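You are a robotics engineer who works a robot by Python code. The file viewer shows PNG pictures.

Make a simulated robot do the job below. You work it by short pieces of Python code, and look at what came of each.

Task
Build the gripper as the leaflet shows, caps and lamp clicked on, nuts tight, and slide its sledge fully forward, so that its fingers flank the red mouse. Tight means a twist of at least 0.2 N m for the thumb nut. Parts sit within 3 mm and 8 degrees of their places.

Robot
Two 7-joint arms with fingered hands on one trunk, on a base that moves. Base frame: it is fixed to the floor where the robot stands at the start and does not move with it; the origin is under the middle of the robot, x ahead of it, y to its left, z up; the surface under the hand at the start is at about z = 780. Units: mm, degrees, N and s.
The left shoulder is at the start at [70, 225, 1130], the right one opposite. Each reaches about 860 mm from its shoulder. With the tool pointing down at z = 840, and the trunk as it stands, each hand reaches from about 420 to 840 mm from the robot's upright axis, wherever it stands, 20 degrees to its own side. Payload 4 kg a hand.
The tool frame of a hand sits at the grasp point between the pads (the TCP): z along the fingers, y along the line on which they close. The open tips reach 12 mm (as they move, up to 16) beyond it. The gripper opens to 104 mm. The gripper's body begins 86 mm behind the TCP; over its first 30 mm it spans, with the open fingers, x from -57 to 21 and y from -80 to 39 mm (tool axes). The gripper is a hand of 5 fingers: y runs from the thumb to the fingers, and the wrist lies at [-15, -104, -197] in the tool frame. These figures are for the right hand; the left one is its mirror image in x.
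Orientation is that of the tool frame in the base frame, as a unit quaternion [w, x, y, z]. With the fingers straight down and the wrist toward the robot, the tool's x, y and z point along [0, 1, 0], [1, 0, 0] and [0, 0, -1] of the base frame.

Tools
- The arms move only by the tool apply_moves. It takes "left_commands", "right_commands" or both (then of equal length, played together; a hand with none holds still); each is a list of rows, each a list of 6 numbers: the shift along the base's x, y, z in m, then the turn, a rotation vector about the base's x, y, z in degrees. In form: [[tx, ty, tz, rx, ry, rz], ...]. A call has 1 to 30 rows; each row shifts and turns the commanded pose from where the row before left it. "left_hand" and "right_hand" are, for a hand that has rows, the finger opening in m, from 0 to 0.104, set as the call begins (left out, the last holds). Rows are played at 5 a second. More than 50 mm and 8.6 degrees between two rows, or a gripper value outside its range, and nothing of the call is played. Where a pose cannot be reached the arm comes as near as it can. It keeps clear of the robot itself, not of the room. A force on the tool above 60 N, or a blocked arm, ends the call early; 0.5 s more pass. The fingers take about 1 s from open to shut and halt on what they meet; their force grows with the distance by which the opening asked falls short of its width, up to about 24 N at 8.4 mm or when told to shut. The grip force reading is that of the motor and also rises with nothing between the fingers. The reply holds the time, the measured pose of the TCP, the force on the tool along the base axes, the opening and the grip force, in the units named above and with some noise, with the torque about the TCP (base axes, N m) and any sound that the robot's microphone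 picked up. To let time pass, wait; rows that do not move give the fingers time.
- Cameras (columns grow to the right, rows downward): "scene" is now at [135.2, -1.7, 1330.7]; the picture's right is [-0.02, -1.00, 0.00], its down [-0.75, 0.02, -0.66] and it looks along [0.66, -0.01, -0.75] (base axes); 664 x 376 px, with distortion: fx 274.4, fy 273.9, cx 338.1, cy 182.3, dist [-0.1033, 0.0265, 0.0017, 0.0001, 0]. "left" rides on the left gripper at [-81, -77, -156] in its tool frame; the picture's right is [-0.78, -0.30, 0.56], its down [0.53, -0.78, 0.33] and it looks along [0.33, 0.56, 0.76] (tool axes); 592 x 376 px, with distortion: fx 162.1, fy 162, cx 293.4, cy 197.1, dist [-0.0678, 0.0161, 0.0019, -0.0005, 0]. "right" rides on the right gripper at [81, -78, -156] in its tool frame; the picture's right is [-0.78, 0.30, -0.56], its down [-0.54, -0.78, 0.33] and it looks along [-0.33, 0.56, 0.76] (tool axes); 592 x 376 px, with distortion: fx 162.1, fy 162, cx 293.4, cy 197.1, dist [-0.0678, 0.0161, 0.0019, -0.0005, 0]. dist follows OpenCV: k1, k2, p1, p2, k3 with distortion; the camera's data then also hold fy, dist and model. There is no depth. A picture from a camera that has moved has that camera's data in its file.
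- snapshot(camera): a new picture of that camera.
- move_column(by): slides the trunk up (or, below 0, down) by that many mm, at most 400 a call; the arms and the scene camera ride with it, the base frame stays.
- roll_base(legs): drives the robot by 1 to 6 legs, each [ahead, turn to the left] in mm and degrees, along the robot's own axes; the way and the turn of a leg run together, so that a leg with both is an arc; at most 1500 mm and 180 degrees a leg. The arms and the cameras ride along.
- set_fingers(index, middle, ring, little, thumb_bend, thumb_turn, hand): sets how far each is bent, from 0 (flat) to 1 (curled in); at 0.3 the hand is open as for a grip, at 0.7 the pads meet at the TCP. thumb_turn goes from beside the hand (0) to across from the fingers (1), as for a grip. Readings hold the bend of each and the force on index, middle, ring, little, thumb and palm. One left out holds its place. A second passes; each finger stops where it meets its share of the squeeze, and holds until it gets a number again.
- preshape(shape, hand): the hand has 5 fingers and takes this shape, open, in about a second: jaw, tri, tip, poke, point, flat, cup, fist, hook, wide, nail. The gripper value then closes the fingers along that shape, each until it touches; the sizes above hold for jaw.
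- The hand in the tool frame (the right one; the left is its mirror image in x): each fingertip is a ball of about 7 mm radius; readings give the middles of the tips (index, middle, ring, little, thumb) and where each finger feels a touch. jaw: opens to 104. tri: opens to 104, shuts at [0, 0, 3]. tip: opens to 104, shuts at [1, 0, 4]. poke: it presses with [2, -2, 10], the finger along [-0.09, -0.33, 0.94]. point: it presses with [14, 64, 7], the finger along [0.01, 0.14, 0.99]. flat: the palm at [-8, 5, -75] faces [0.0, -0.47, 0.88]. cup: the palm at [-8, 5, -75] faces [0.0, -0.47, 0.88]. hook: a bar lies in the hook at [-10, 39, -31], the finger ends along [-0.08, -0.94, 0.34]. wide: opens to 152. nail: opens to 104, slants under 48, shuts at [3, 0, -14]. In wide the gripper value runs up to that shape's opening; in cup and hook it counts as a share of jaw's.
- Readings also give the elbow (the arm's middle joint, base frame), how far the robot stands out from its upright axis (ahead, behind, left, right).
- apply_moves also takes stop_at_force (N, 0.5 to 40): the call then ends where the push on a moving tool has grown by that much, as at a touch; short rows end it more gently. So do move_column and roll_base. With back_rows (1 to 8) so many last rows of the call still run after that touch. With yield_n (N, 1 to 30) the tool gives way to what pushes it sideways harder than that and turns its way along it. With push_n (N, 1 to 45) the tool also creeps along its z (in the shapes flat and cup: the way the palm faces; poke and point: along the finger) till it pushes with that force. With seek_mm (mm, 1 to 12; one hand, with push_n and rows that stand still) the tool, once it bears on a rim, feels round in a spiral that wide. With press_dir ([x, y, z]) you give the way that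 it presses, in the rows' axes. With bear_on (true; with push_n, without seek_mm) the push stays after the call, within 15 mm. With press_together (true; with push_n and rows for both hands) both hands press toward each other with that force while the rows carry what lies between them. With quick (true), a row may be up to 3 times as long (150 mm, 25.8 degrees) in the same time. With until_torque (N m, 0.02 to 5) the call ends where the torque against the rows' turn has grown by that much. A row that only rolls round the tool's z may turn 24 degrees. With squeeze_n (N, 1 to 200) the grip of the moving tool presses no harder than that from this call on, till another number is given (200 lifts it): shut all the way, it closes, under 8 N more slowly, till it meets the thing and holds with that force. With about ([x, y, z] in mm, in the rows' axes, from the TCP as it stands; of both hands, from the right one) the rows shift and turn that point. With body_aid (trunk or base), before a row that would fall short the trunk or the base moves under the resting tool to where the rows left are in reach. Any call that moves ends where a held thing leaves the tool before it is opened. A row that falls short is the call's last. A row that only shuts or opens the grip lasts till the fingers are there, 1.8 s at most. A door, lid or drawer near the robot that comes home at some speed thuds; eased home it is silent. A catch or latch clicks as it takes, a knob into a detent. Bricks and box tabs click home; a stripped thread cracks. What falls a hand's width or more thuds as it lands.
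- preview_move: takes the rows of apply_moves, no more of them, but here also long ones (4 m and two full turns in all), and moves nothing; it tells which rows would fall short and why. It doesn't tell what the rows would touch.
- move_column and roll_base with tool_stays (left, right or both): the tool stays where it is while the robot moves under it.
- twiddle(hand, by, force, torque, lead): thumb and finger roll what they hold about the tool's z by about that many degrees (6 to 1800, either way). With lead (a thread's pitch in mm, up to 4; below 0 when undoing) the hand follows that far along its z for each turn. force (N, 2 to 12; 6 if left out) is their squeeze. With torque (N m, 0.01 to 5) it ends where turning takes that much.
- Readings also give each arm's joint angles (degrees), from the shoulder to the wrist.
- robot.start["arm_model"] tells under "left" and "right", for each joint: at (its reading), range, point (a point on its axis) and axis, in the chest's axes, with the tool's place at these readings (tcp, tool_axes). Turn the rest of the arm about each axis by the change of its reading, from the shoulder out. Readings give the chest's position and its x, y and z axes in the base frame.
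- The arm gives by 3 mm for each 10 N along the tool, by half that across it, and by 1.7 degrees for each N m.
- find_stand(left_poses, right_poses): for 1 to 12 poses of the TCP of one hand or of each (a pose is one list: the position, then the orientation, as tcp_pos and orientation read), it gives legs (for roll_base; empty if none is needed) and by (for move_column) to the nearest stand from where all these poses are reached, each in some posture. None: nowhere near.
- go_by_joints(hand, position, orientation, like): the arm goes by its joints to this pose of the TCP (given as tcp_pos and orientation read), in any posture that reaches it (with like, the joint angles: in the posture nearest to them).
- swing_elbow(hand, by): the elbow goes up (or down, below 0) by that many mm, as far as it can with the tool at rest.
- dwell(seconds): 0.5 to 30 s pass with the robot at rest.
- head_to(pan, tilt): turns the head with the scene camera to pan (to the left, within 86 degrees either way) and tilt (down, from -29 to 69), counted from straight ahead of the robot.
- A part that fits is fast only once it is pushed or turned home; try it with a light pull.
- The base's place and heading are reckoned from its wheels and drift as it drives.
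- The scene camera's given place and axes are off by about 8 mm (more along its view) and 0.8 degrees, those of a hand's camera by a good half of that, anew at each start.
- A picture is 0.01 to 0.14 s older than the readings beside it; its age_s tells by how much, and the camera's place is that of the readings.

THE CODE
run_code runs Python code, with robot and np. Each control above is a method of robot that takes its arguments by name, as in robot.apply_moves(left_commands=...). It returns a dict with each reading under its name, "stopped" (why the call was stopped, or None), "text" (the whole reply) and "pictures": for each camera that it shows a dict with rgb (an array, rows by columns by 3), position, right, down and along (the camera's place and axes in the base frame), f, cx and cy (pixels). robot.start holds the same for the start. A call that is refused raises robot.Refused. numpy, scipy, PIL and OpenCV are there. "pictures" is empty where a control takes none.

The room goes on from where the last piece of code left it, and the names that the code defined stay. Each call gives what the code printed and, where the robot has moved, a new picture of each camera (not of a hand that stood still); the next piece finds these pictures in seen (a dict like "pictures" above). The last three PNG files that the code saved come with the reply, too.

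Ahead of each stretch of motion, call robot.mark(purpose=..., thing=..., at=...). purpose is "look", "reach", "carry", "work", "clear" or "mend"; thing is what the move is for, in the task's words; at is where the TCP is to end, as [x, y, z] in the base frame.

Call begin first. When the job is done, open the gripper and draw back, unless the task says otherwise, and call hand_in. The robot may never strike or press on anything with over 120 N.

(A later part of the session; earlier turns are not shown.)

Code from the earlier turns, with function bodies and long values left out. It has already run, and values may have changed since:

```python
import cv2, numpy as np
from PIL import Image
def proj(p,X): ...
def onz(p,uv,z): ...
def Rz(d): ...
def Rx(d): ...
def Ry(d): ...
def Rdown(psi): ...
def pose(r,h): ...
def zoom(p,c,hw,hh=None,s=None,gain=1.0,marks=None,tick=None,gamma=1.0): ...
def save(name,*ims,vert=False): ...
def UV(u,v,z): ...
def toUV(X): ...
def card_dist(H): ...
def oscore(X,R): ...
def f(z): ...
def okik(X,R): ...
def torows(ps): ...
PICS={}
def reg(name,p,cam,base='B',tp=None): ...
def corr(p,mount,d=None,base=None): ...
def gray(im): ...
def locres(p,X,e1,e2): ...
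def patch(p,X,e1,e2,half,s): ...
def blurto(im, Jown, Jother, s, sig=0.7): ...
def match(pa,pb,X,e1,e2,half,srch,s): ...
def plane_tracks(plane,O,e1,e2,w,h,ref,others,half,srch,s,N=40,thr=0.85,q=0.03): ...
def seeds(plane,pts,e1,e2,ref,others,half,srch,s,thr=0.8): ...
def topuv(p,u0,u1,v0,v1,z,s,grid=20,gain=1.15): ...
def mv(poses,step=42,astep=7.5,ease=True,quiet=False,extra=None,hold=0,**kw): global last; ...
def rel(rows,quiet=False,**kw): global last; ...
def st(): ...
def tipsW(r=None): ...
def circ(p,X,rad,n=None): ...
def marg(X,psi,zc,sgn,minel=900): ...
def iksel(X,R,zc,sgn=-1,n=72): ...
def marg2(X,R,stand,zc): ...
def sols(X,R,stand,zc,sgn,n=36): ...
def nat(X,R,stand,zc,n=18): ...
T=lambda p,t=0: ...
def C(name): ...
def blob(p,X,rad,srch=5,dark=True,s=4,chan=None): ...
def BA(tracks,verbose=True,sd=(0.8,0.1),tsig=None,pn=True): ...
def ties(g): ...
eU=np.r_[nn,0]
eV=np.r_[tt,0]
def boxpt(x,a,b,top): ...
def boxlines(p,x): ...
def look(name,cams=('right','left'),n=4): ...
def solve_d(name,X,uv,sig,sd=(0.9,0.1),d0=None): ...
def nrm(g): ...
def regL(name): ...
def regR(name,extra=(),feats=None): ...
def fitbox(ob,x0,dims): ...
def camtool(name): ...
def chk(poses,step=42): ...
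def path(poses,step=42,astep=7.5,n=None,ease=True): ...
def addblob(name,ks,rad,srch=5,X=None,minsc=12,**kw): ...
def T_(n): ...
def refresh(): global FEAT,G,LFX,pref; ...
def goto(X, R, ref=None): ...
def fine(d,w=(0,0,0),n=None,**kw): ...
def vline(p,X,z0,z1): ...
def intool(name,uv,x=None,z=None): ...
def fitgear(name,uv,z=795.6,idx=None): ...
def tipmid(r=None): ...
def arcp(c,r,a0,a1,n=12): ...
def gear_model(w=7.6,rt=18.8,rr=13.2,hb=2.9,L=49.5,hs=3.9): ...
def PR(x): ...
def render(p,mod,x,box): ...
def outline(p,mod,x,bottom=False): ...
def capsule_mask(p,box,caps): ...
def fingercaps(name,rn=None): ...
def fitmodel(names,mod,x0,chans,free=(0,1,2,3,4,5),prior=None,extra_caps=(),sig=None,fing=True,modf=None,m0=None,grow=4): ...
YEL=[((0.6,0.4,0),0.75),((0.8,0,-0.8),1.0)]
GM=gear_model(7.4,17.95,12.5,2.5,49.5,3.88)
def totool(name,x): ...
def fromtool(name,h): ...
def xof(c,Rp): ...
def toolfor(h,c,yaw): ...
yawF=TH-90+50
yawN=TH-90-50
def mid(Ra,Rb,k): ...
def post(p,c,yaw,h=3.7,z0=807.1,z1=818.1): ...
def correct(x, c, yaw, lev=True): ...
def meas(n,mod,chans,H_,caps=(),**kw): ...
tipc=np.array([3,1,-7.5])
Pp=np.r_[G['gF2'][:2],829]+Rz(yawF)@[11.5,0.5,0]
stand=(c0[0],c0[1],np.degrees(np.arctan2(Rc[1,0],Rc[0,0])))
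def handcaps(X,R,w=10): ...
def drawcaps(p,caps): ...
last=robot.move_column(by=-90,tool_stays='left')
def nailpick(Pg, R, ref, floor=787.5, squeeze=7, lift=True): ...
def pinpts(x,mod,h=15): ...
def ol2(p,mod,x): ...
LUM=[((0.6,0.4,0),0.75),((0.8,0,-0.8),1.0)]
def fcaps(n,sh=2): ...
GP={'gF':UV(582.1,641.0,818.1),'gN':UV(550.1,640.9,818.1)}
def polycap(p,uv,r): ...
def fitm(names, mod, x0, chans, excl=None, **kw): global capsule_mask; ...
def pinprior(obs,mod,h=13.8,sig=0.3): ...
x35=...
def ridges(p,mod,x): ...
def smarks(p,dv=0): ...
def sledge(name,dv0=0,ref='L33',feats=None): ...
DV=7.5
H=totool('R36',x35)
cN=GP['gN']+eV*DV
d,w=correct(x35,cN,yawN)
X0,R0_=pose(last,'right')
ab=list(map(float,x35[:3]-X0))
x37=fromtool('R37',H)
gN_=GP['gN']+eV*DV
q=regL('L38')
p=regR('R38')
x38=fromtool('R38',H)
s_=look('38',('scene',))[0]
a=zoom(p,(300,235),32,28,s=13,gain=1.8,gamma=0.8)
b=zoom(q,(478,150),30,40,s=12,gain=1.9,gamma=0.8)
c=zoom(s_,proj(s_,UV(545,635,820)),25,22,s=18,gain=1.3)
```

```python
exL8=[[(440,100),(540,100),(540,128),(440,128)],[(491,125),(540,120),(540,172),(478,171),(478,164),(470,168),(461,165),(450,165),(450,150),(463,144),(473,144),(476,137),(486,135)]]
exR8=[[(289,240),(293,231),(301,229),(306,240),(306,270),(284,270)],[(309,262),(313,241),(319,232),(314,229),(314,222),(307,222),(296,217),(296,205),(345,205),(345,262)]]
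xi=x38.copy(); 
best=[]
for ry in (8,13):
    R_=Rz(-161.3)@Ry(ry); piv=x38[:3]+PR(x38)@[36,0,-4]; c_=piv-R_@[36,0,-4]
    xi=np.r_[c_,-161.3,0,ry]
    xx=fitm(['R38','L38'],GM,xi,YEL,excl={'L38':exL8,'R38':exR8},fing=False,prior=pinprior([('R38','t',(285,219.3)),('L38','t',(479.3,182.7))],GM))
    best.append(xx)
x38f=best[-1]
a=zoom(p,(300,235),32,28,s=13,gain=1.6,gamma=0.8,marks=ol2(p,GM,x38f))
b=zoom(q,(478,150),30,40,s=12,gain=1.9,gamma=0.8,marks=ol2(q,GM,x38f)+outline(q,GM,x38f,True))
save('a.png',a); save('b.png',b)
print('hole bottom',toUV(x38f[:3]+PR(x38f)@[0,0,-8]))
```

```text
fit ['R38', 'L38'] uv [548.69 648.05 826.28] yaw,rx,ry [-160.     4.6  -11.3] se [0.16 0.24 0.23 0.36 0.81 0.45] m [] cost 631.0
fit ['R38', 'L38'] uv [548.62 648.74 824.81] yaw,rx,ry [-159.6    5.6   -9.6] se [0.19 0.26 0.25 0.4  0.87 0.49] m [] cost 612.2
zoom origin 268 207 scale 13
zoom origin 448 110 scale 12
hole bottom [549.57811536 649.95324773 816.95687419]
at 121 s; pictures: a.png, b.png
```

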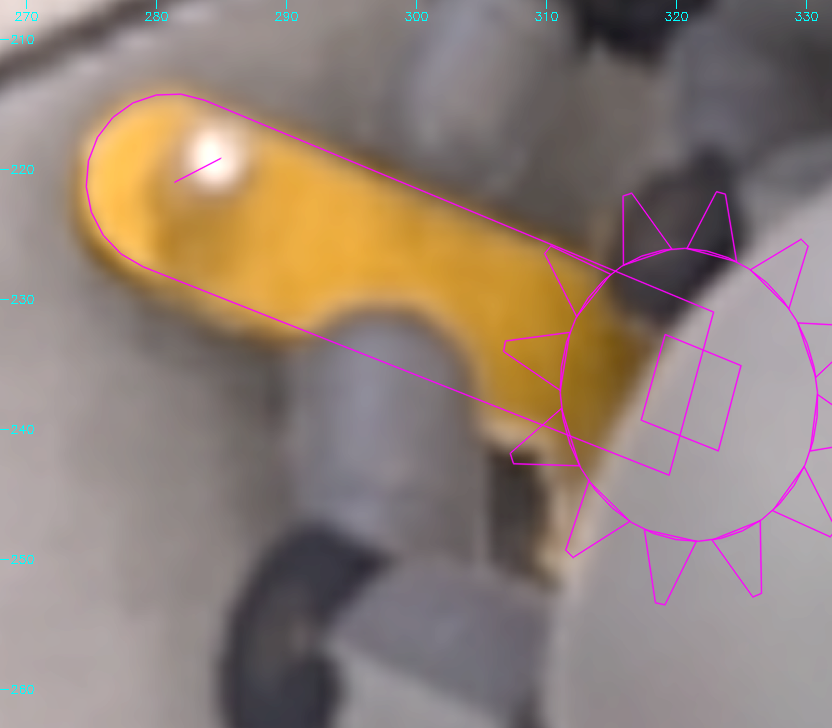

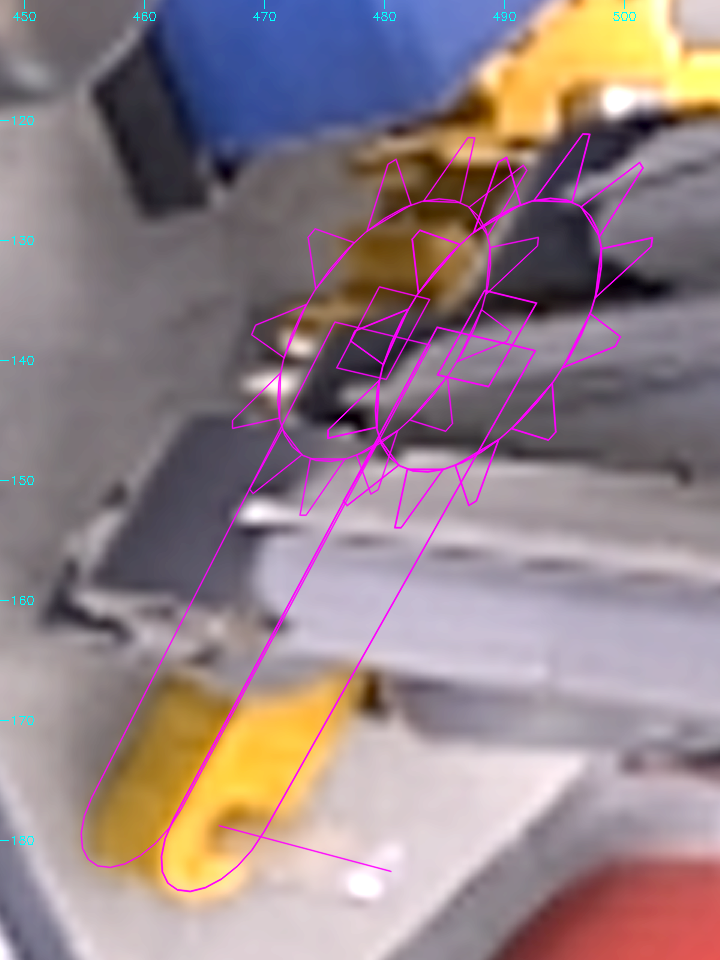

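```python
ims=[]
for n in ['L30','R22','R24','R27','R26','R20']:
    p_=C(n); c=proj(p_,GP['gN']+[0,0,-4])
    im=zoom(p_,c,16,16,s=16,gain=1.1,marks=post(p_,GP['gN'],yawN)); cv2.putText(im,n,(430,500),0,0.8,(0,0,255),2); ims.append(im)
Image.fromarray(np.vstack([np.hstack(ims[:3]),np.hstack(ims[3:6])])).save('a.png')
ims=[]
for n in ['L30','R22','R24','R27','R26','R20']:
    p_=C(n); c=proj(p_,GP['gN']+[0,0,-4])
    im=zoom(p_,c,16,16,s=16,gain=1.1); cv2.putText(im,n,(430,500),0,0.8,(0,0,255),2); ims.append(im)
Image.fromarray(np.vstack([np.hstack(ims[:3]),np.hstack(ims[3:6])])).save('b.png')
```

```text
zoom origin 463 128 scale 16
zoom origin 228 199 scale 16
zoom origin 229 197 scale 16
zoom origin -124116 -275405 scale 16
zoom origin 246 194 scale 16
zoom origin 224 203 scale 16
zoom origin 463 128 scale 16
zoom origin 228 199 scale 16
zoom origin 229 197 scale 16
zoom origin -124116 -275405 scale 16
zoom origin 246 194 scale 16
zoom origin 224 203 scale 16
at 121 s; pictures: a.png, b.png
```

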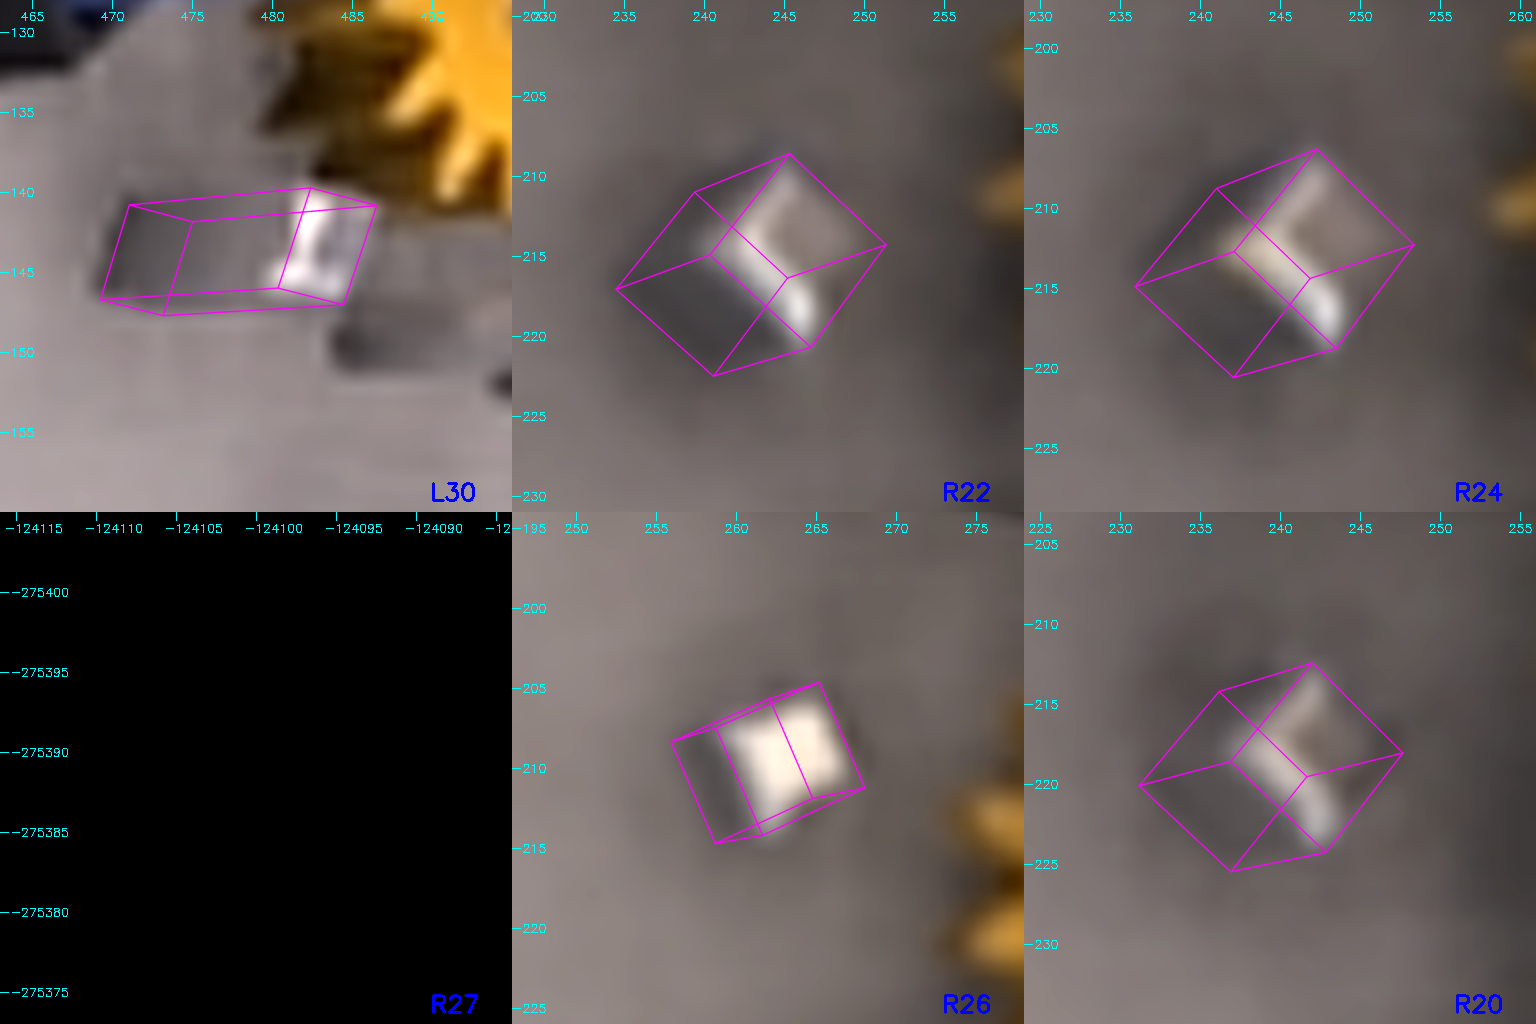

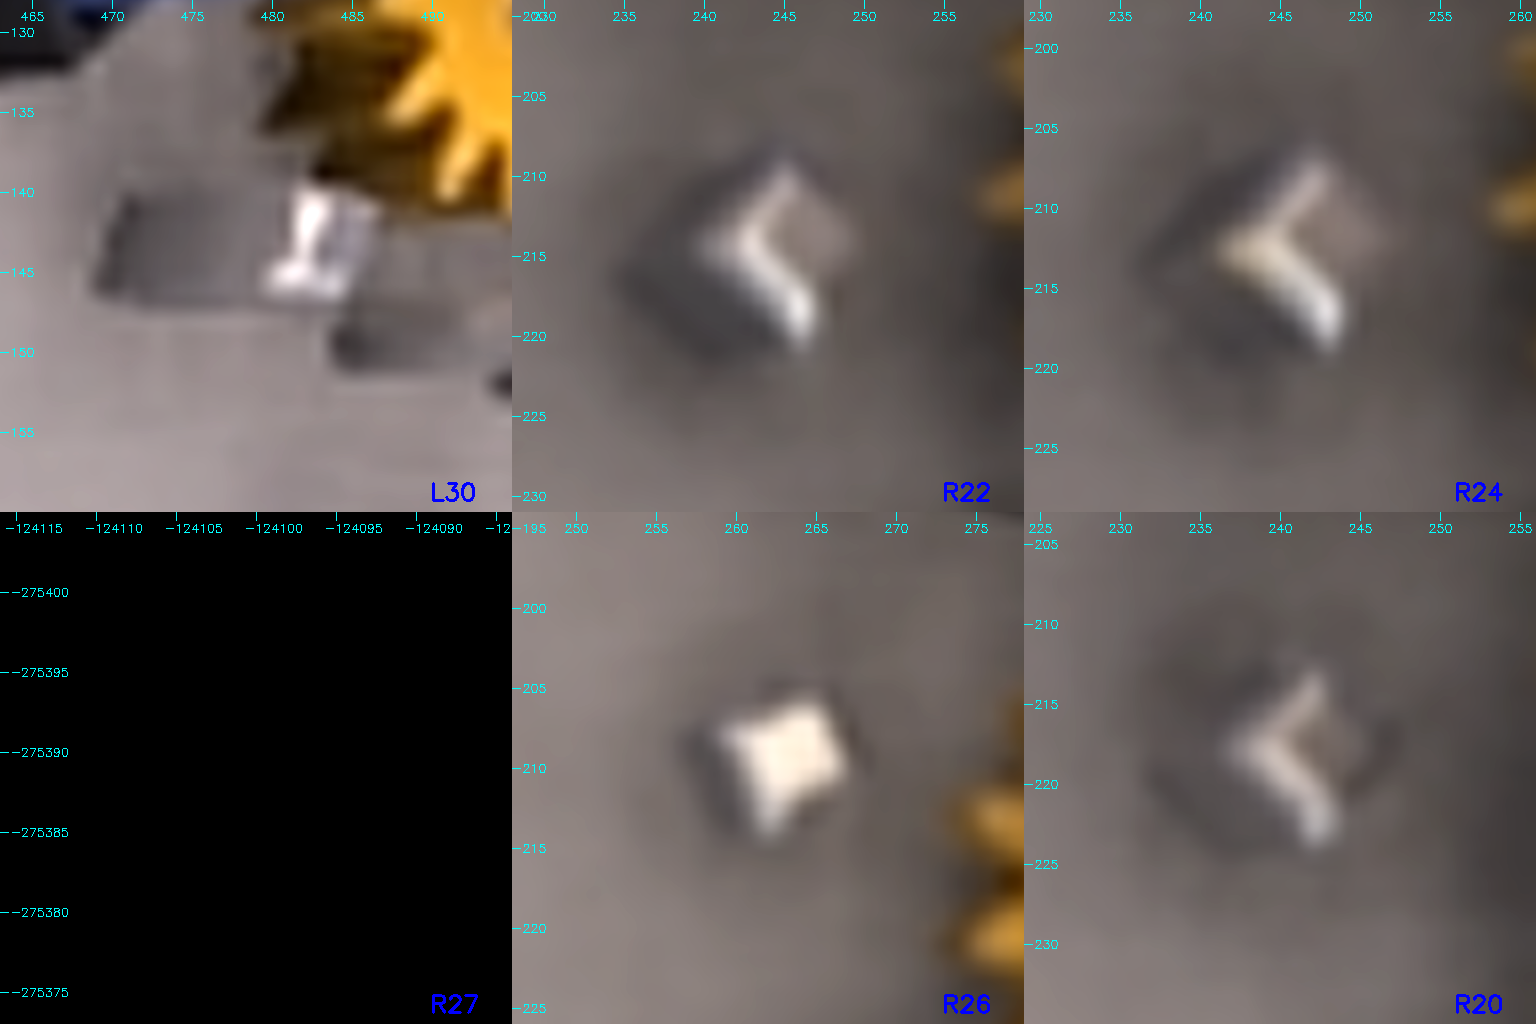

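```python
ea=Rz(yawN)[:,0]; eb=Rz(yawN)[:,1]
robot.mark(purpose='work',thing='gear arm',at=[float(v) for v in pose(last,'right')[0]+[0,0,-4]])
def wig(pts,ea,eb):
    pts=np.array([(0,0)]+list(pts),float); return [list(d[0]*ea+d[1]*eb)+[0,0,0] for d in np.diff(pts,axis=0)]
rel(wig([(0,0),(0.7,0.3),(1.3,0.9),(1.5,1.5),(1.5,0.7),(1.5,0),(1.5,-0.8),(1.3,-1.5),(0.7,-0.9),(0.1,-0.2),(-0.5,0.2),(-0.5,0.2)],ea,eb),push_n=3,press_dir=[0,0,-1])
p,q=look('39'); q=regL('L39'); p=regR('R39')
print(sledge('L39',DV))
a=zoom(p,(300,235),32,28,s=13,gain=1.8,gamma=0.8)
b=zoom(q,(478,150),30,40,s=12,gain=1.9,gamma=0.8)
save('a.png',a); save('b.png',b)
```

```text
t 123.4 stop: None | X [722.2 394.7 807.1] uv [529.5 630.1] psi 105.0 z [ 0.034 -0.17 ] F [-2.5, -0.7, 2.7] T [0.02, -0.01, 0.0] w 10.2 g 5.9
   tips [3.7, 12.5, -13.2] [2.0, -14.2, -16.0] ff [7.1, 0.0, 0.0, 0.0, 7.3, 0.1] q [75.5, 8.2, -82.7, 68.2, 96.8, -73.0, -53.4] el [560.6, 92.2, 1025.4]
   >> right_touch: [[-0.5, 8.2, -7.6], -, -, -, [0.0, -8.2, -8.6]]
reg L39 n 45 inl 42 med 0.12 d [-0.37 -0.32  0.14 -0.05  0.06  0.06]
reg R39 n 4 inl 4 med 0.11 d [ 0.13 -1.43 -0.99 -0.08  0.   -0.03]
   err [0.12 0.06 0.21 0.09]
   text score 0.98 du -0.40 dv 7.85
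   knob score 0.81 du -0.52 dv 7.13
   frame score 0.97 du -0.06 dv 7.72
   gear score 0.31 du -0.46 dv 4.34
   knobfoot score 0.97 du 0.19 dv 7.28
[-0.06313709  7.72328286]
zoom origin 268 207 scale 13
zoom origin 448 110 scale 12
at 123 s; pictures: scene, a.png, b.png
```

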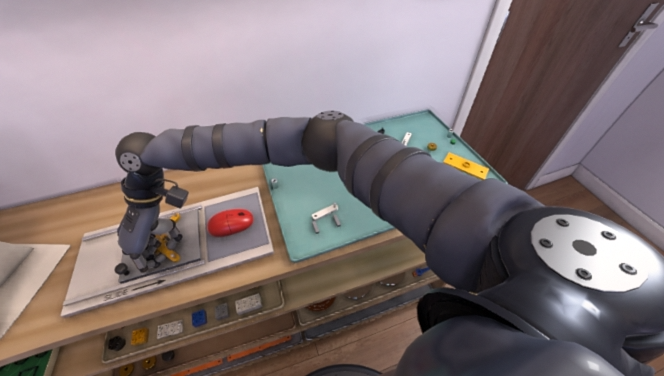

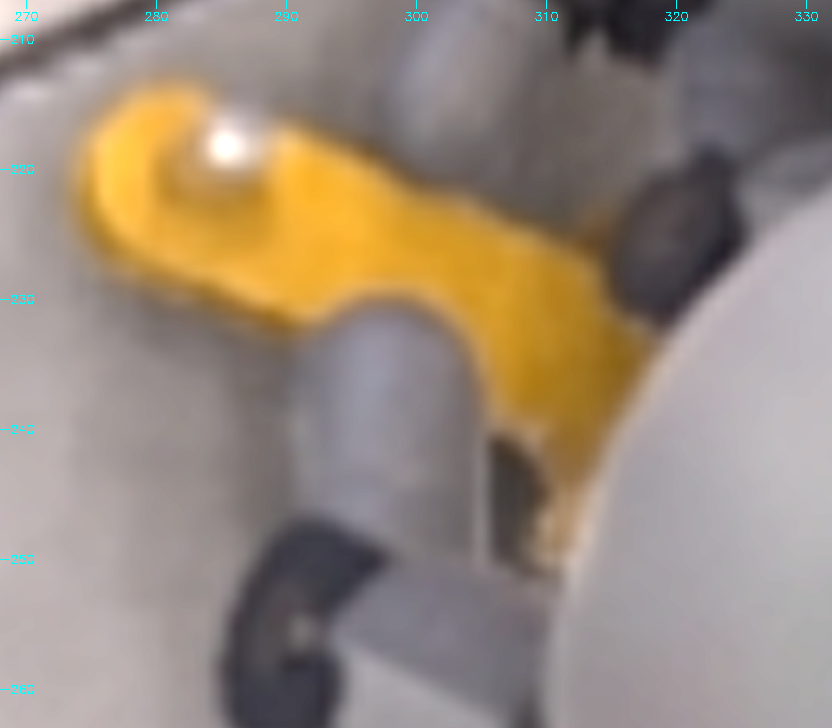

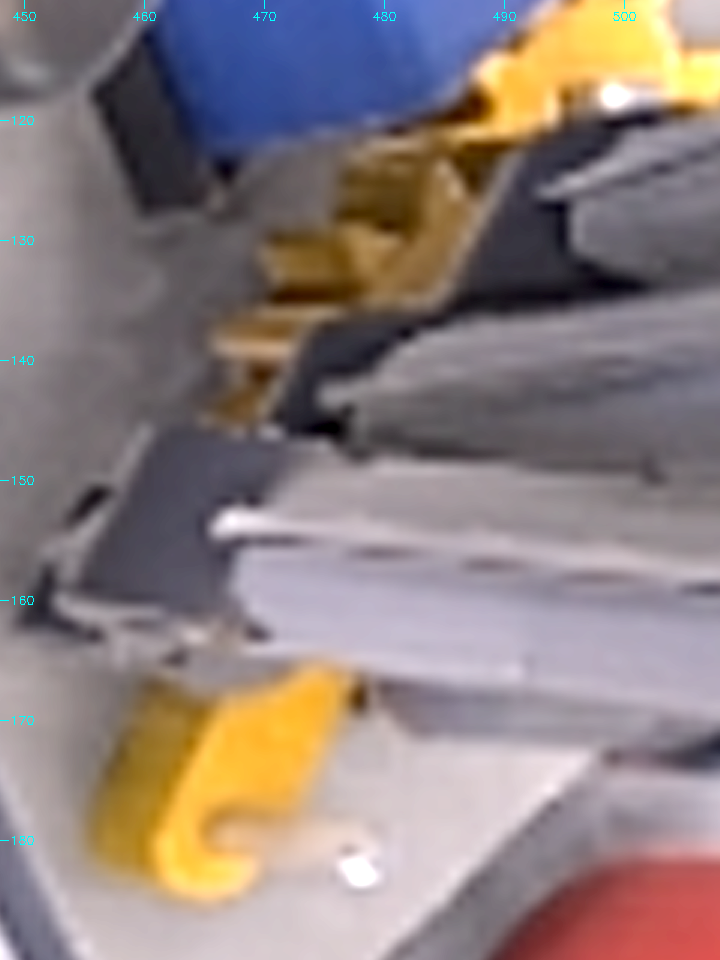

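```python
print(toUV(Pp), Rz(yawF).T@(Pp-GP['gF']), tipc)
def obstacles(dv):
    S_=lambda u,v,z:UV(u,v+dv,z)
    o={}
    col=lambda u,v,z0,z1,r:[(S_(u,v,z),r) for z in np.linspace(z0,z1-r,int((z1-z0)/2)+2)]
    o['sF']=col(566.3,619.5,808,848.5,2.6); o['sR']=col(566.4,707.7,808,848.5,2.6)
    o['lN']=col(553.1,605.1,808,820.1,2.3); o['lF']=col(578.8,605.1,808,820.1,2.3)
    o['pF']=col(582.1,641,812,818.1,3.5); o['pN']=col(550.1,640.9,812,818.1,3.5)
    o['aF']=col(620,609.2,815,829.5,2.3); o['aN']=col(512.2,609.1,815,829.5,2.3)
    o['motor']=[(S_(u,v,z),0.) for u in np.linspace(546,586,21) for v in np.linspace(667.5,693,14) for z in (829,)]+[(S_(u,v,z),0.) for z in (815,820,825) for u,v in [(u,667.5) for u in np.linspace(546,586,21)]+[(546,v) for v in np.linspace(667.5,693,14)]+[(586,v) for v in np.linspace(667.5,693,14)]]
    o['knob']=[(S_(516+11*np.cos(a),707.6+11*np.sin(a),z),0.) for a in np.linspace(0,6.28,24) for z in (822,826,830.6)]
    return o
def clear(caps,obs):
    out={}
    for k,pl in obs.items():
        P_=np.array([a for a,_ in pl]); r_=np.array([b for _,b in pl]); best=(1e9,-1)
        for i,(a,b,r) in enumerate(caps):
            t=np.clip((P_-a)@(b-a)/max((b-a)@(b-a),1e-9),0,1); d=(np.linalg.norm(P_-a-t[:,None]*(b-a),axis=1)-r-r_).min()
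            best=min(best,(round(d,1),i))
        out[k]=best
    return out
OB=obstacles(DV)
xx=np.r_[UV(550.1,648.4,815),yawN,0,0]
q=C('L39')
for z in (820,821,822):
    pass
ea=Rz(yawN)[:,0]; eb=Rz(yawN)[:,1]
for psi in (80,90,100,105):
  for s,l in ((8,-7),(3,-9),(11,-3),(-3,-9)):
    R_=Rdown(psi)@Rx(12); P_=xx[:3]+s*ea+l*eb+[0,0,7]; X_=P_-R_@[3,20,-14]
    c=clear(handcaps(X_,R_,26),OB); print(psi,s,l,np.round(toUV(P_)[:2]),{k:v for k,v in c.items() if v[0]<8})
```

```text
[591.7023908 634.264876  829.       ] [11.68511237  1.01289352 10.9       ] [ 3.   1.  -7.5]
80 8 -7 [539. 649.] {'sF': (np.float64(7.9), 6), 'lN': (np.float64(3.4), 3), 'pN': (np.float64(2.5), 0), 'motor': (np.float64(6.9), 1)}
80 3 -9 [542. 653.] {'lN': (np.float64(2.3), 3), 'pN': (np.float64(1.5), 0), 'motor': (np.float64(2.0), 1)}
80 11 -3 [540. 644.] {'sF': (np.float64(4.8), 6), 'lN': (np.float64(5.4), 3), 'pN': (np.float64(3.1), 0)}
80 -3 -9 [547. 657.] {'sF': (np.float64(2.9), 3), 'lN': (np.float64(3.1), 3), 'pN': (np.float64(1.5), 0), 'motor': (np.float64(-4.0), 1)}
90 8 -7 [539. 649.] {'lN': (np.float64(2.4), 3), 'pN': (np.float64(2.5), 0)}
90 3 -9 [542. 653.] {'sF': (np.float64(2.6), 3), 'lN': (np.float64(3.2), 3), 'pN': (np.float64(1.5), 0), 'motor': (np.float64(4.7), 1)}
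90 11 -3 [540. 644.] {'sF': (np.float64(5.2), 6), 'lN': (np.float64(3.9), 3), 'pN': (np.float64(3.1), 0)}
90 -3 -9 [547. 657.] {'sF': (np.float64(-3.1), 3), 'lN': (np.float64(6.4), 3), 'pN': (np.float64(1.5), 0), 'motor': (np.float64(-1.3), 1)}
100 8 -7 [539. 649.] {'sF': (np.float64(2.1), 3), 'lN': (np.float64(4.7), 3), 'pN': (np.float64(2.5), 0)}
100 3 -9 [542. 653.] {'sF': (np.float64(-3.2), 3), 'lN': (np.float64(7.2), 3), 'pN': (np.float64(1.5), 0), 'motor': (np.float64(7.3), 1)}
100 11 -3 [540. 644.] {'sF': (np.float64(6.5), 6), 'lN': (np.float64(5.1), 3), 'pN': (np.float64(3.1), 0)}
100 -3 -9 [547. 657.] {'sF': (np.float64(-6.7), 3), 'lF': (np.float64(7.1), 3), 'pN': (np.float64(1.5), 0), 'motor': (np.float64(1.3), 1)}
105 8 -7 [539. 649.] {'sF': (np.float64(-0.6), 3), 'lN': (np.float64(6.7), 3), 'pN': (np.float64(2.5), 0)}
105 3 -9 [542. 653.] {'sF': (np.float64(-5.5), 3), 'lF': (np.float64(7.2), 3), 'pN': (np.float64(1.5), 0)}
105 11 -3 [540. 644.] {'sF': (np.float64(4.3), 3), 'lN': (np.float64(6.6), 3), 'pN': (np.float64(3.1), 0)}
105 -3 -9 [547. 657.] {'sF': (np.float64(-5.8), 3), 'lF': (np.float64(6.8), 3), 'pN': (np.float64(1.5), 0), 'motor': (np.float64(2.6), 1)}
at 123 s; pictures: none, as the robot has not moved
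```

```python
robot.mark(purpose='work',thing='gear arm',at=[float(v) for v in xx[:3]+11*ea])
rel([[0,0,0.8,0,0,0],[0,0,0.3,0,0,0],[0,0,0.3,0,0,0]],right_hand=0.026)
X0,R0_=pose(last,'right'); ti=np.array(last['right_fingertips'][0]); print(last['right_fingertips'])
Xc_,Rc_=camtool('R39'); offs=Xc_-pose(PICS['R39']['r'],'right')[0]; print('vision-reading offset',offs)
R_=Rdown(96)@Rx(12); P_=xx[:3]+11.5*ea+0*eb+[0,0,17]; X_=P_-R_@ti-offs
way=[(X0+[0,0,9],R0_),(X0*0.6+X_*0.4+[0,0,10],mid(R0_,R_,0.4)),(X_,R_)]
for X,R in way: print(np.round(X,1),{k:v for k,v in clear(handcaps(X+offs,R,26),OB).items() if v[0]<8})
```

```text
t 125.1 stop: None | X [723.9 394.1 806.9] uv [531.3 630.1] psi 104.9 z [ 0.034 -0.17 ] F [0.1, 0.3, 0.0] T [-0.01, -0.01, 0.01] w 26.2 g 0.1
   tips [2.4, 21.0, -13.3] [1.7, -20.5, -14.3] ff [0.0, 0.0, 0.0, 0.0, 0.0, 0.0] q [75.6, 8.3, -82.6, 68.3, 96.7, -73.1, -53.4] el [563.3, 88.4, 1025.9]
[[2.4, 21.0, -13.3], [-9.2, -3.7, -47.1], [-25.3, -7.5, -56.3], [-36.3, -9.0, -62.2], [1.7, -20.5, -14.3]]
vision-reading offset [-0.95180809 -0.09534618 -0.4177082 ]
[723.9 394.1 815.9] {}
[731.5 387.6 823.6] {}
[742.9 377.8 823.8] {'sF': (np.float64(6.3), 7)}
at 125 s; pictures: scene, right
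```

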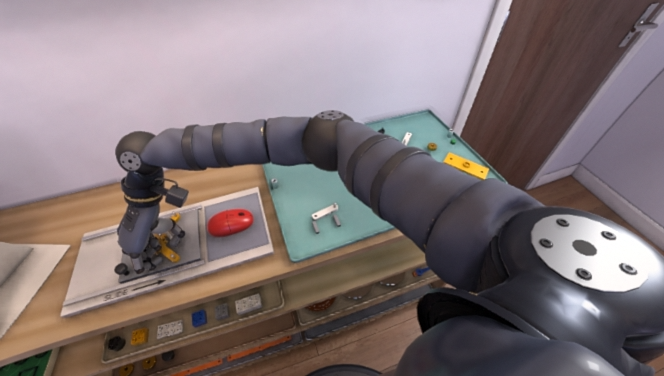

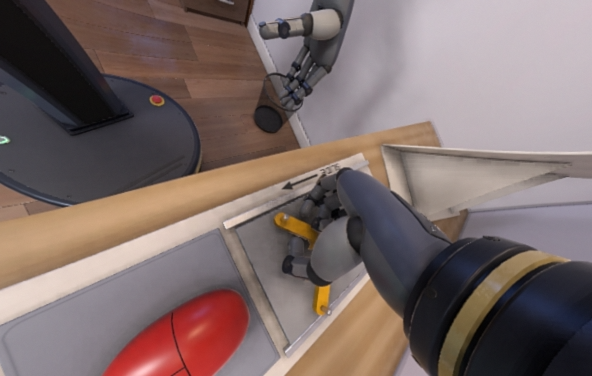

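```python
mv(way,step=9,stop_at_force=4)
if not last['stopped']:
    rel([[0,0,-2.5,0,0,0]]*6,stop_at_force=7)
p,q=look('40'); q=regL('L40'); p=regR('R40')
print(sledge('L40',DV), np.round([toUV(t) for t in tipsW()],1))
xs=np.r_[UV(550.1,648.4,815),yawN,0,0]
a=zoom(p,proj(p,xs[:3]+20*ea),36,30,s=12,gain=1.6,gamma=0.8,marks=ol2(p,GM,xs))
b=zoom(q,(478,150),30,40,s=12,gain=1.7,gamma=0.8,marks=ol2(q,GM,xs))
save('a.png',a); save('b.png',b)
```

```text
t 127.1 stop: None | X [740.7 380.  824.9] uv [552.1 623.1] psi 95.8 z [ 0.016 -0.198] F [0.2, 0.0, 0.4] T [0.03, 0.02, -0.01] w 26.2 g 0.0
   tips [2.4, 21.0, -13.3] [1.7, -20.5, -14.3] ff [0.0, 0.0, 0.1, 0.0, 0.0, 0.0] q [77.7, 10.2, -82.2, 69.1, 94.4, -72.3, -45.0] el [564.2, 77.3, 1041.1]
t 128.6 stop: None | X [742.3 379.5 811. ] uv [553.7 623.2] psi 95.9 z [ 0.018 -0.196] F [-0.1, -0.3, 3.0] T [0.1, 0.04, 0.0] w 26.0 g 0.2
   tips [1.9, 20.0, -14.3] [1.7, -20.5, -14.3] ff [2.8, 0.0, 0.1, 0.0, 0.1, 0.1] q [76.2, 9.9, -82.4, 68.2, 93.6, -71.3, -46.0] el [559.0, 77.7, 1028.1]
   >> right_touch: [[4.4, 23.4, -7.4], -, -, -, -]
reg L40 n 46 inl 42 med 0.10 d [-0.33 -0.48  0.25 -0.05  0.06  0.05]
reg R40 n 5 inl 5 med 0.08 d [ 0.41  0.08  0.13  0.   -0.02 -0.03]
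   err [0.2  0.06 0.21 0.06 0.08]
   text score 0.98 du -0.32 dv 7.95
   knob score 0.87 du -0.37 dv 7.15
   frame score 0.91 du -0.27 dv 7.56
   gear score 0.59 du -1.33 dv 5.06
   knobfoot score 0.98 du 0.21 dv 7.40
[-0.26509937  7.56417241] [[541.8 642.3 821.1]
 [560.2 607.1 829.1]]
zoom origin 260 179 scale 12
zoom origin 448 110 scale 12
at 129 s; pictures: scene, right, a.png, b.png
```

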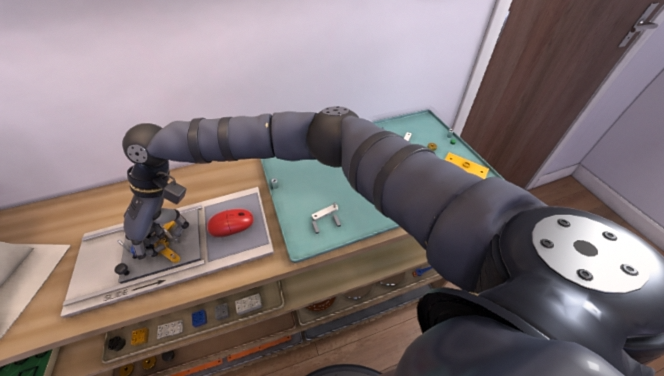

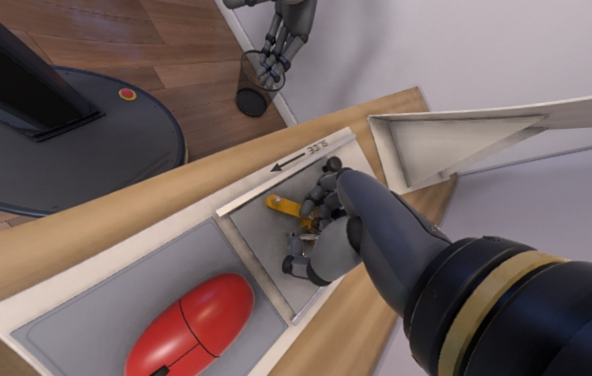

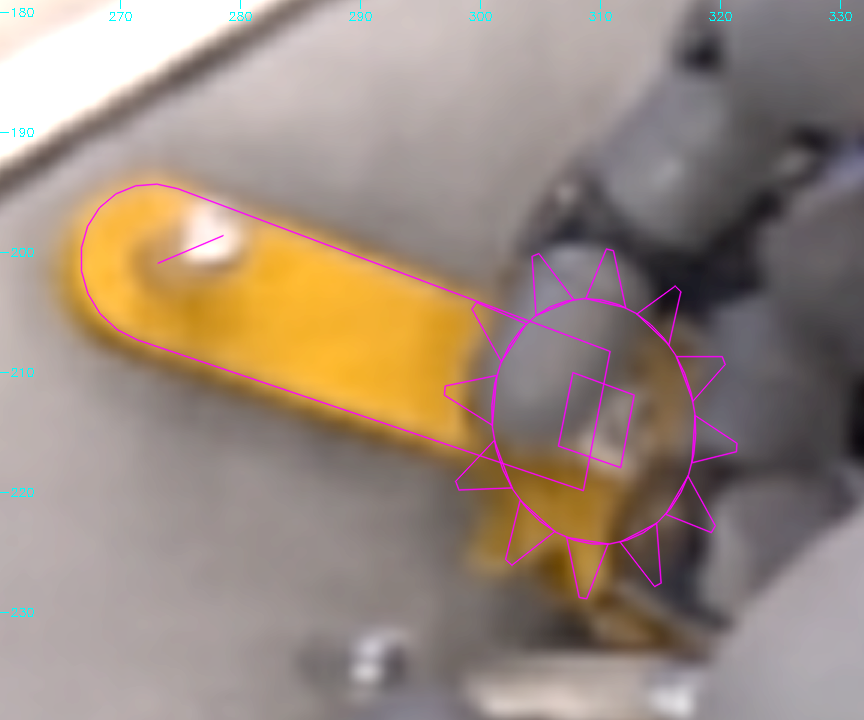

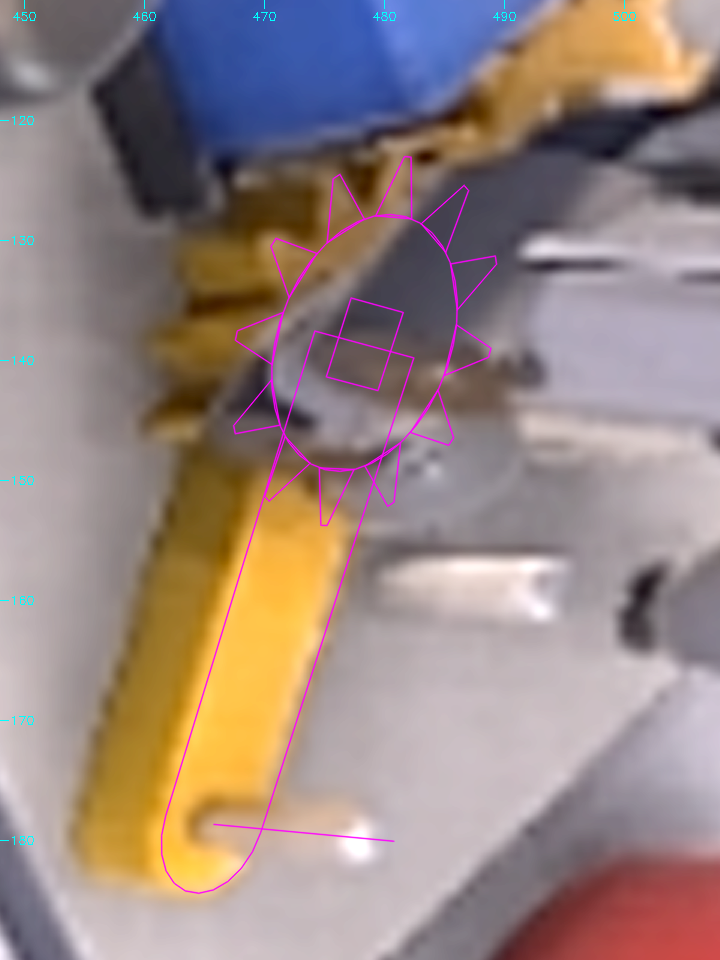

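```python
print(YEL, LUM, stand)
Xa=UV(697,-17,795.5)
cands=[]
for n in PICS:
    p_=C(n); d=Xa-np.array(p_['position']); 
    if d@np.array(p_['along'])>0.5*np.linalg.norm(d):
        uv=proj(p_,Xa); h_,w_=p_['rgb'].shape[:2]
        if 10<uv[0]<w_-10 and 10<uv[1]<h_-10: cands.append((round(np.linalg.norm(d)/p_['f'],2),n))
cands.sort(); print(cands)
ims=[]
for _,n in cands[:8]:
    im=topuv(C(n),640,760,-80,40,795.5,3.5); im=np.array(im); cv2.putText(im,n,(300,400),0,0.8,(0,0,255),2); ims.append(im)
Image.fromarray(np.vstack([np.hstack(ims[:4]),np.hstack(ims[4:8])])).save('a.png')
```

```text
[((0.6, 0.4, 0), 0.75), ((0.8, 0, -0.8), 1.0)] [((0.6, 0.4, 0), 0.75), ((0.8, 0, -0.8), 1.0)] (np.float64(192.7), np.float64(372.6), np.float64(-4.479565748859917))
[(np.float64(0.97), 'R28'), (np.float64(1.09), 'R29'), (np.float64(1.11), 'R27'), (np.float64(2.62), 'R7'), (np.float64(2.63), 'R8'), (np.float64(2.81), 'R6'), (np.float64(2.86), 'S0'), (np.float64(3.06), 'S30'), (np.float64(3.06), 'S31'), (np.float64(3.06), 'S34'), (np.float64(3.06), 'S36'), (np.float64(3.06), 'S38'), (np.float64(3.07), 'S29'), (np.float64(3.17), 'R0'), (np.float64(3.22), 'S2'), (np.float64(3.22), 'S3'), (np.float64(3.22), 'S4'), (np.float64(3.28), 'S16'), (np.float64(3.28), 'S26'), (np.float64(3.28), 'S5'), (np.float64(3.28), 'S6'), (np.float64(5.1), 'R10'), (np.float64(5.1), 'R11'), (np.float64(5.1), 'R12'), (np.float64(5.13), 'R9')]
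at 129 s; pictures: a.png
```

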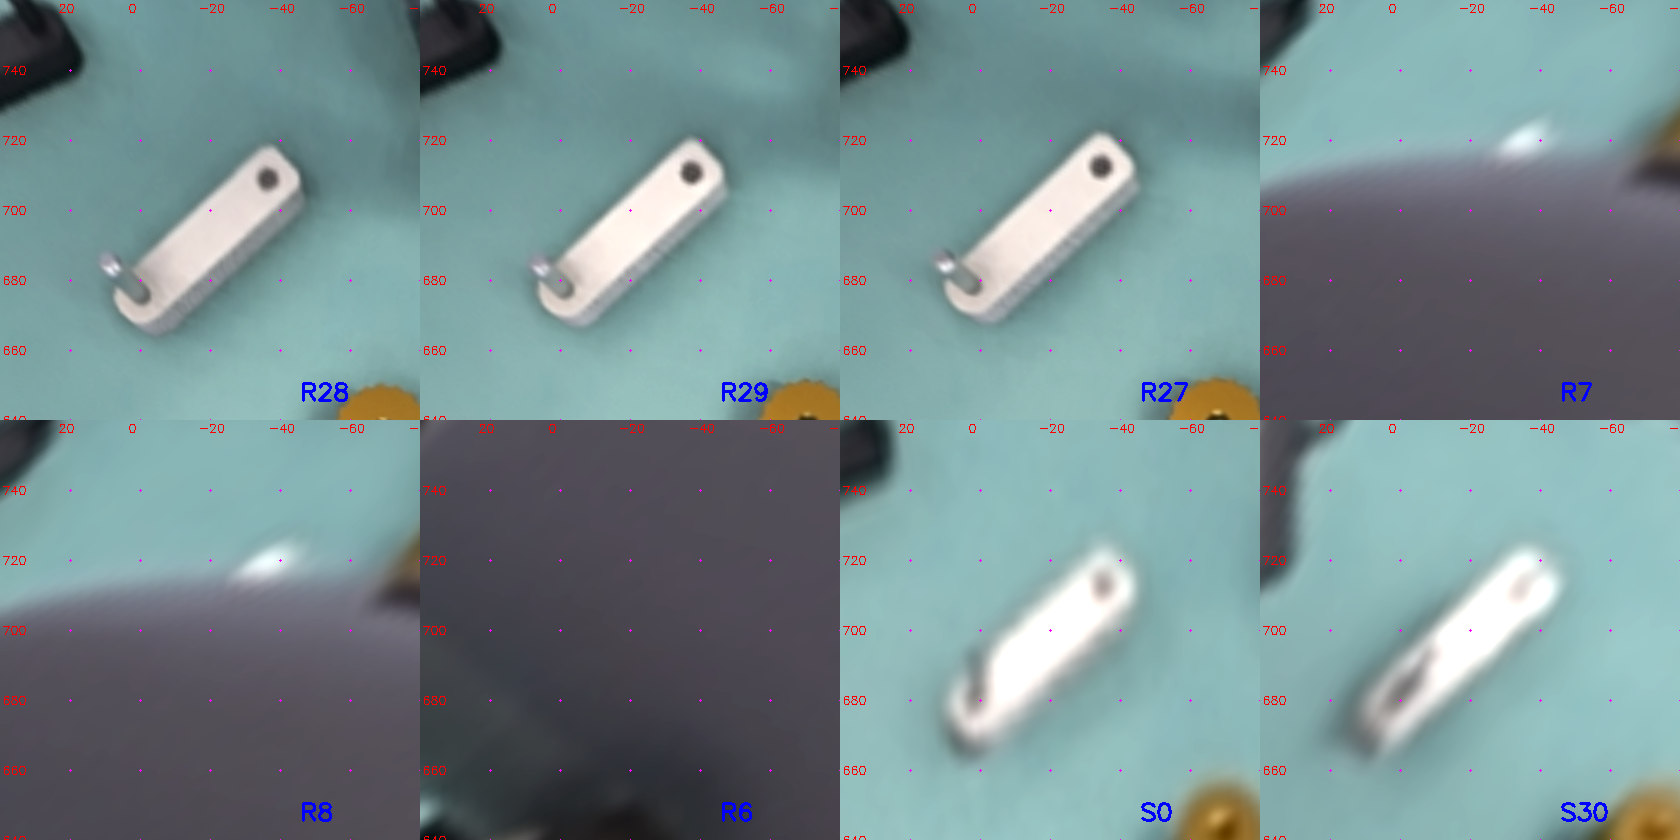

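```python
def arc_(c,r,a0,a1,n=7): a=np.radians(np.linspace(a0,a1,n)); return np.c_[c[0]+r*np.cos(a),c[1]+r*np.sin(a)]
def link_model(w=7.4,L=49.5,rh=2.9,e=7.4,rc=2.5):
    pol=np.vstack([arc_((-e+rc,w-rc),rc,90,180,4),arc_((-e+rc,-w+rc),rc,180,270,4),arc_((L,0),w,-90,90,12)])
    return dict(pol=[pol],holes=[arc_((0,0),rh,0,345,24)],th=8,L=L)
WHT=[((1,0,0),0.75),((1,-1,0),1.0)]
LM=link_model()
res=[]
for n in ['R27','R28','R29']:
    p_=C(n); x0=np.r_[UV(711,-36.5,795.5),111.7,0,0]
    hb=blob(p_,x0[:3],2.9); 
    try: x0[:3]=onz(p_,hb,795.5)
    except Exception as e: print(hb)
    a,b=pinpts(x0,LM,15)
    xl=fitmodel([n],LM,x0,WHT,free=(0,1,3),fing=False,extra_caps=[(a,b,3.2)],modf=lambda m:link_model(*m),m0=[7.4,49.5,2.9,7.4]); res.append(xl)
p_=C('R29'); save('a.png',zoom(p_,proj(p_,xl[:3]+Rz(xl[3])@[25,0,0]),36,36,s=11,marks=ol2(p_,LM,xl)))
```

```text
(array([ 651.15330283, -290.92352413,  795.5       ]), np.float32(91.31261))
fit ['R27'] uv [712.59 -34.44 795.5 ] yaw,rx,ry [111.5   0.    0. ] se [0.14 0.16 0.31 0.09 0.23 0.16 0.21] m [ 7.62 50.1   3.19  6.97] cost 29.3
(array([ 647.26067465, -291.39101152,  795.5       ]), np.float32(73.70554))
fit ['R28'] uv [709.06 -36.39 795.5 ] yaw,rx,ry [111.5   0.    0. ] se [0.11 0.15 0.25 0.09 0.23 0.17 0.2 ] m [ 7.38 49.38  3.29  6.93] cost 44.8
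(array([ 648.4893345 , -293.01530896,  795.5       ]), np.float32(90.85601))
fit ['R29'] uv [710.98 -37.49 795.5 ] yaw,rx,ry [111.5   0.    0. ] se [0.12 0.13 0.27 0.1  0.21 0.15 0.18] m [ 7.39 49.36  3.31  6.65] cost 42.4
zoom origin 196 122 scale 11
at 129 s; pictures: a.png
```

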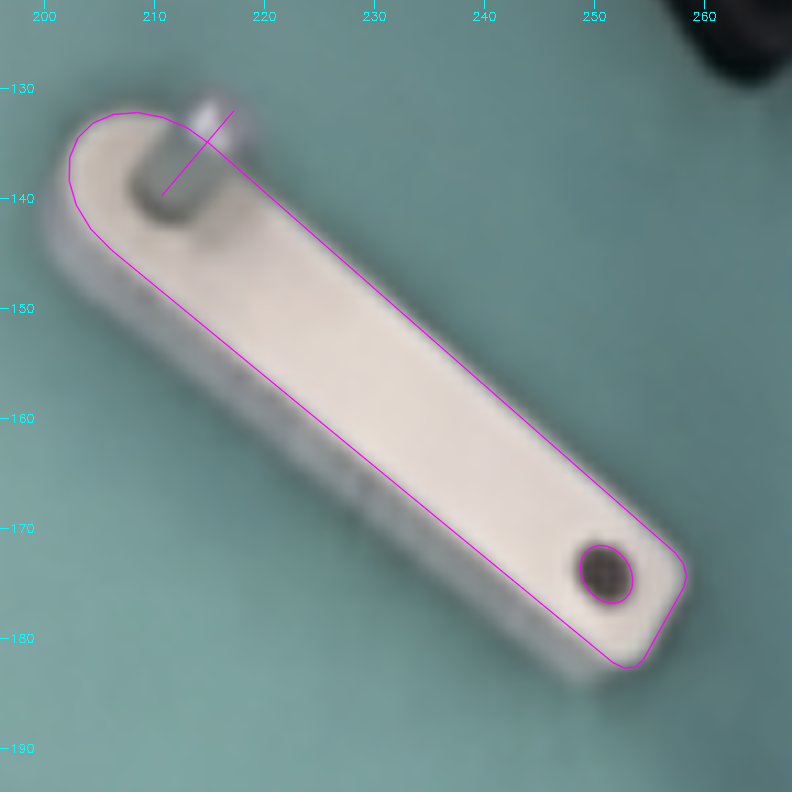

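```python
LM=link_model(7.4,49.5,3.0,7.0)
def plateobs(mod,x):
    R=PR(x); pts=[]
    for P2 in mod['pol']:
        P3=np.vstack([P2,P2[:1]])
        for a,b in zip(P3[:-1],P3[1:]):
            n=int(np.linalg.norm(b-a)/2)+1
            pts+=[a+(b-a)*k/n for k in range(n)]
    return [(x[:3]+R@[a[0],a[1],0],0.) for a in pts]
def obs2(dv):
    o=obstacles(dv)
    o['gN']=plateobs(GM,np.r_[UV(550.1,640.9+dv,815),yawN,0,0]); o['gF']=plateobs(GM,np.r_[UV(582.1,641+dv,815),yawF,0,0]); return o
OB=obs2(DV)
fl_=lambda c,lim=8:{k:(float(v[0]),v[1]) for k,v in c.items() if v[0]<lim}
for nm,pin,yaw in (('near',UV(553.1,605.1+DV,815),yawN),('far',UV(578.8,605.1+DV,815),yawF)):
  for side in (1,-1):
    for s in (0,5,9,44,46):
        psi=yaw+90*side; R_=Rdown(psi); X_=pin+Rz(yaw)@[s,0,0]-R_@[3,-1,-13.6]
        c=clear(handcaps(X_,R_,11),OB); c.pop('lN' if nm=='near' else 'lF')
        print(nm,'psi %.0f'%psi,'s',s,fl_(c))
zc=last['chest position'][2]; print(zc)
for nm,Xp_,pss in (('linkA',UV(690,-15,779),(21.5,201.5)),('linkB',UV(527,310,779),(-9,171)),('nearL',UV(545,606,802),(-71.3,108.7))):
    for ps_ in pss: print(nm,ps_,[round(nat(Xp_,Rdown(ps_),stand,z)) for z in (1080,1110,1150,1200,1240)])
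```

```text
near psi -71 s 0 {'gN': (-6.2, 3)}
near psi -71 s 5 {'gN': (-6.2, 3)}
near psi -71 s 9 {'aN': (7.2, 4), 'gN': (-6.2, 3)}
near psi -71 s 44 {'aN': (3.1, 4), 'gN': (-0.2, 4)}
near psi -71 s 46 {'aN': (5.0, 4), 'gN': (1.4, 4)}
near psi -251 s 0 {'sF': (-2.8, 6), 'lF': (7.5, 3), 'gN': (-3.7, 0)}
near psi -251 s 5 {'sF': (-5.1, 9), 'gN': (-3.7, 0)}
near psi -251 s 9 {'sF': (-8.2, 9), 'aN': (7.4, 1), 'gN': (-3.7, 0)}
near psi -251 s 44 {'aN': (3.9, 8), 'gN': (1.9, 1)}
near psi -251 s 46 {'aN': (4.1, 8), 'gN': (3.7, 1)}
far psi 29 s 0 {'gF': (-3.7, 0)}
far psi 29 s 5 {'aF': (6.2, 8), 'gF': (-3.6, 0)}
far psi 29 s 9 {'aF': (4.6, 8), 'gF': (-3.6, 0)}
far psi 29 s 44 {'aF': (2.7, 1), 'gF': (0.2, 1)}
far psi 29 s 46 {'aF': (4.7, 1), 'gF': (1.8, 1)}
far psi -151 s 0 {'sF': (-2.7, 6), 'pF': (7.8, 4), 'gF': (-6.2, 3)}
far psi -151 s 5 {'sF': (-2.2, 9), 'gF': (-6.1, 3)}
far psi -151 s 9 {'sF': (-3.8, 9), 'aF': (7.5, 4), 'gF': (-6.1, 3)}
far psi -151 s 44 {'aF': (2.8, 4), 'gF': (-0.5, 3)}
far psi -151 s 46 {'aF': (4.6, 4), 'gF': (1.2, 4)}
1107.1
linkA 21.5 [46, 43, 39, 32, 23]
linkA 201.5 [15, 17, 13, -9, -1]
linkB -9 [8, 10, 15, 21, 27]
linkB 171 [18, 19, 21, 24, 26]
nearL -71.3 [12, 11, 13, 12, 12]
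nearL 108.7 [38, 37, 36, 33, 30]
at 129 s; pictures: none, as the robot has not moved
```

```python
xA=np.r_[UV(711,-36.5,795.5),111.5,0,0]
X0,R0_=pose(last,'right'); RA=Rdown(21.5)
PgA=xA[:3]+Rz(111.5)@[45,0,0]; XA=np.r_[PgA[:2],0]-RA@[2.5,0,0]; XA[2]=806
way=[(X0+[0,0,22],R0_),(X0+[-6,-22,50],R0_),(X0+[-30,-150,62],mid(R0_,RA,0.25)),(XA+[15,110,52],mid(R0_,RA,0.85)),(XA+[1,12,18],RA),(XA,RA)]
print(chk(way))
robot.mark(purpose='reach',thing='white link',at=[float(v) for v in XA-[0,0,27]])
mv(way)
p=look('41',('right',))[0]
x0=xA.copy(); a,b=pinpts(x0,LM,15)
save('a.png',zoom(p,proj(p,PgA),45,40,s=10,marks=ol2(p,LM,x0)))
```

```text
rows 19 max u [638, 638, 641, 641, 642, 643, 644, 650, 661, 671, 681, 690, 699, 708, 716, 724, 733, 740, 743, 744]
every row is in reach
right fingertips at the last pose, as now bent (base frame): [[651.0, -244.0, 818.0], [633.0, -264.0, 852.0], [636.0, -279.0, 861.0], [638.0, -290.0, 867.0], [613.0, -260.0, 820.0]]
None
t 132.8 stop: None | X [ 633.3 -253.9  805.4] uv [682.3  -6.5] psi 21.3 z [-0.003  0.002] F [-1.0, -0.1, 0.1] T [0.0, 0.04, 0.0] w 26.0 g 0.1
   tips [1.5, 21.3, -13.3] [1.7, -20.5, -14.3] ff [0.1, 0.0, 0.0, 0.1, 0.0, 0.0] q [56.9, 84.1, -72.3, 69.4, 123.6, -49.8, -56.5] el [266.7, -186.0, 1080.9]
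zoom origin 243 188 scale 10
at 133 s; pictures: scene, right, a.png
```

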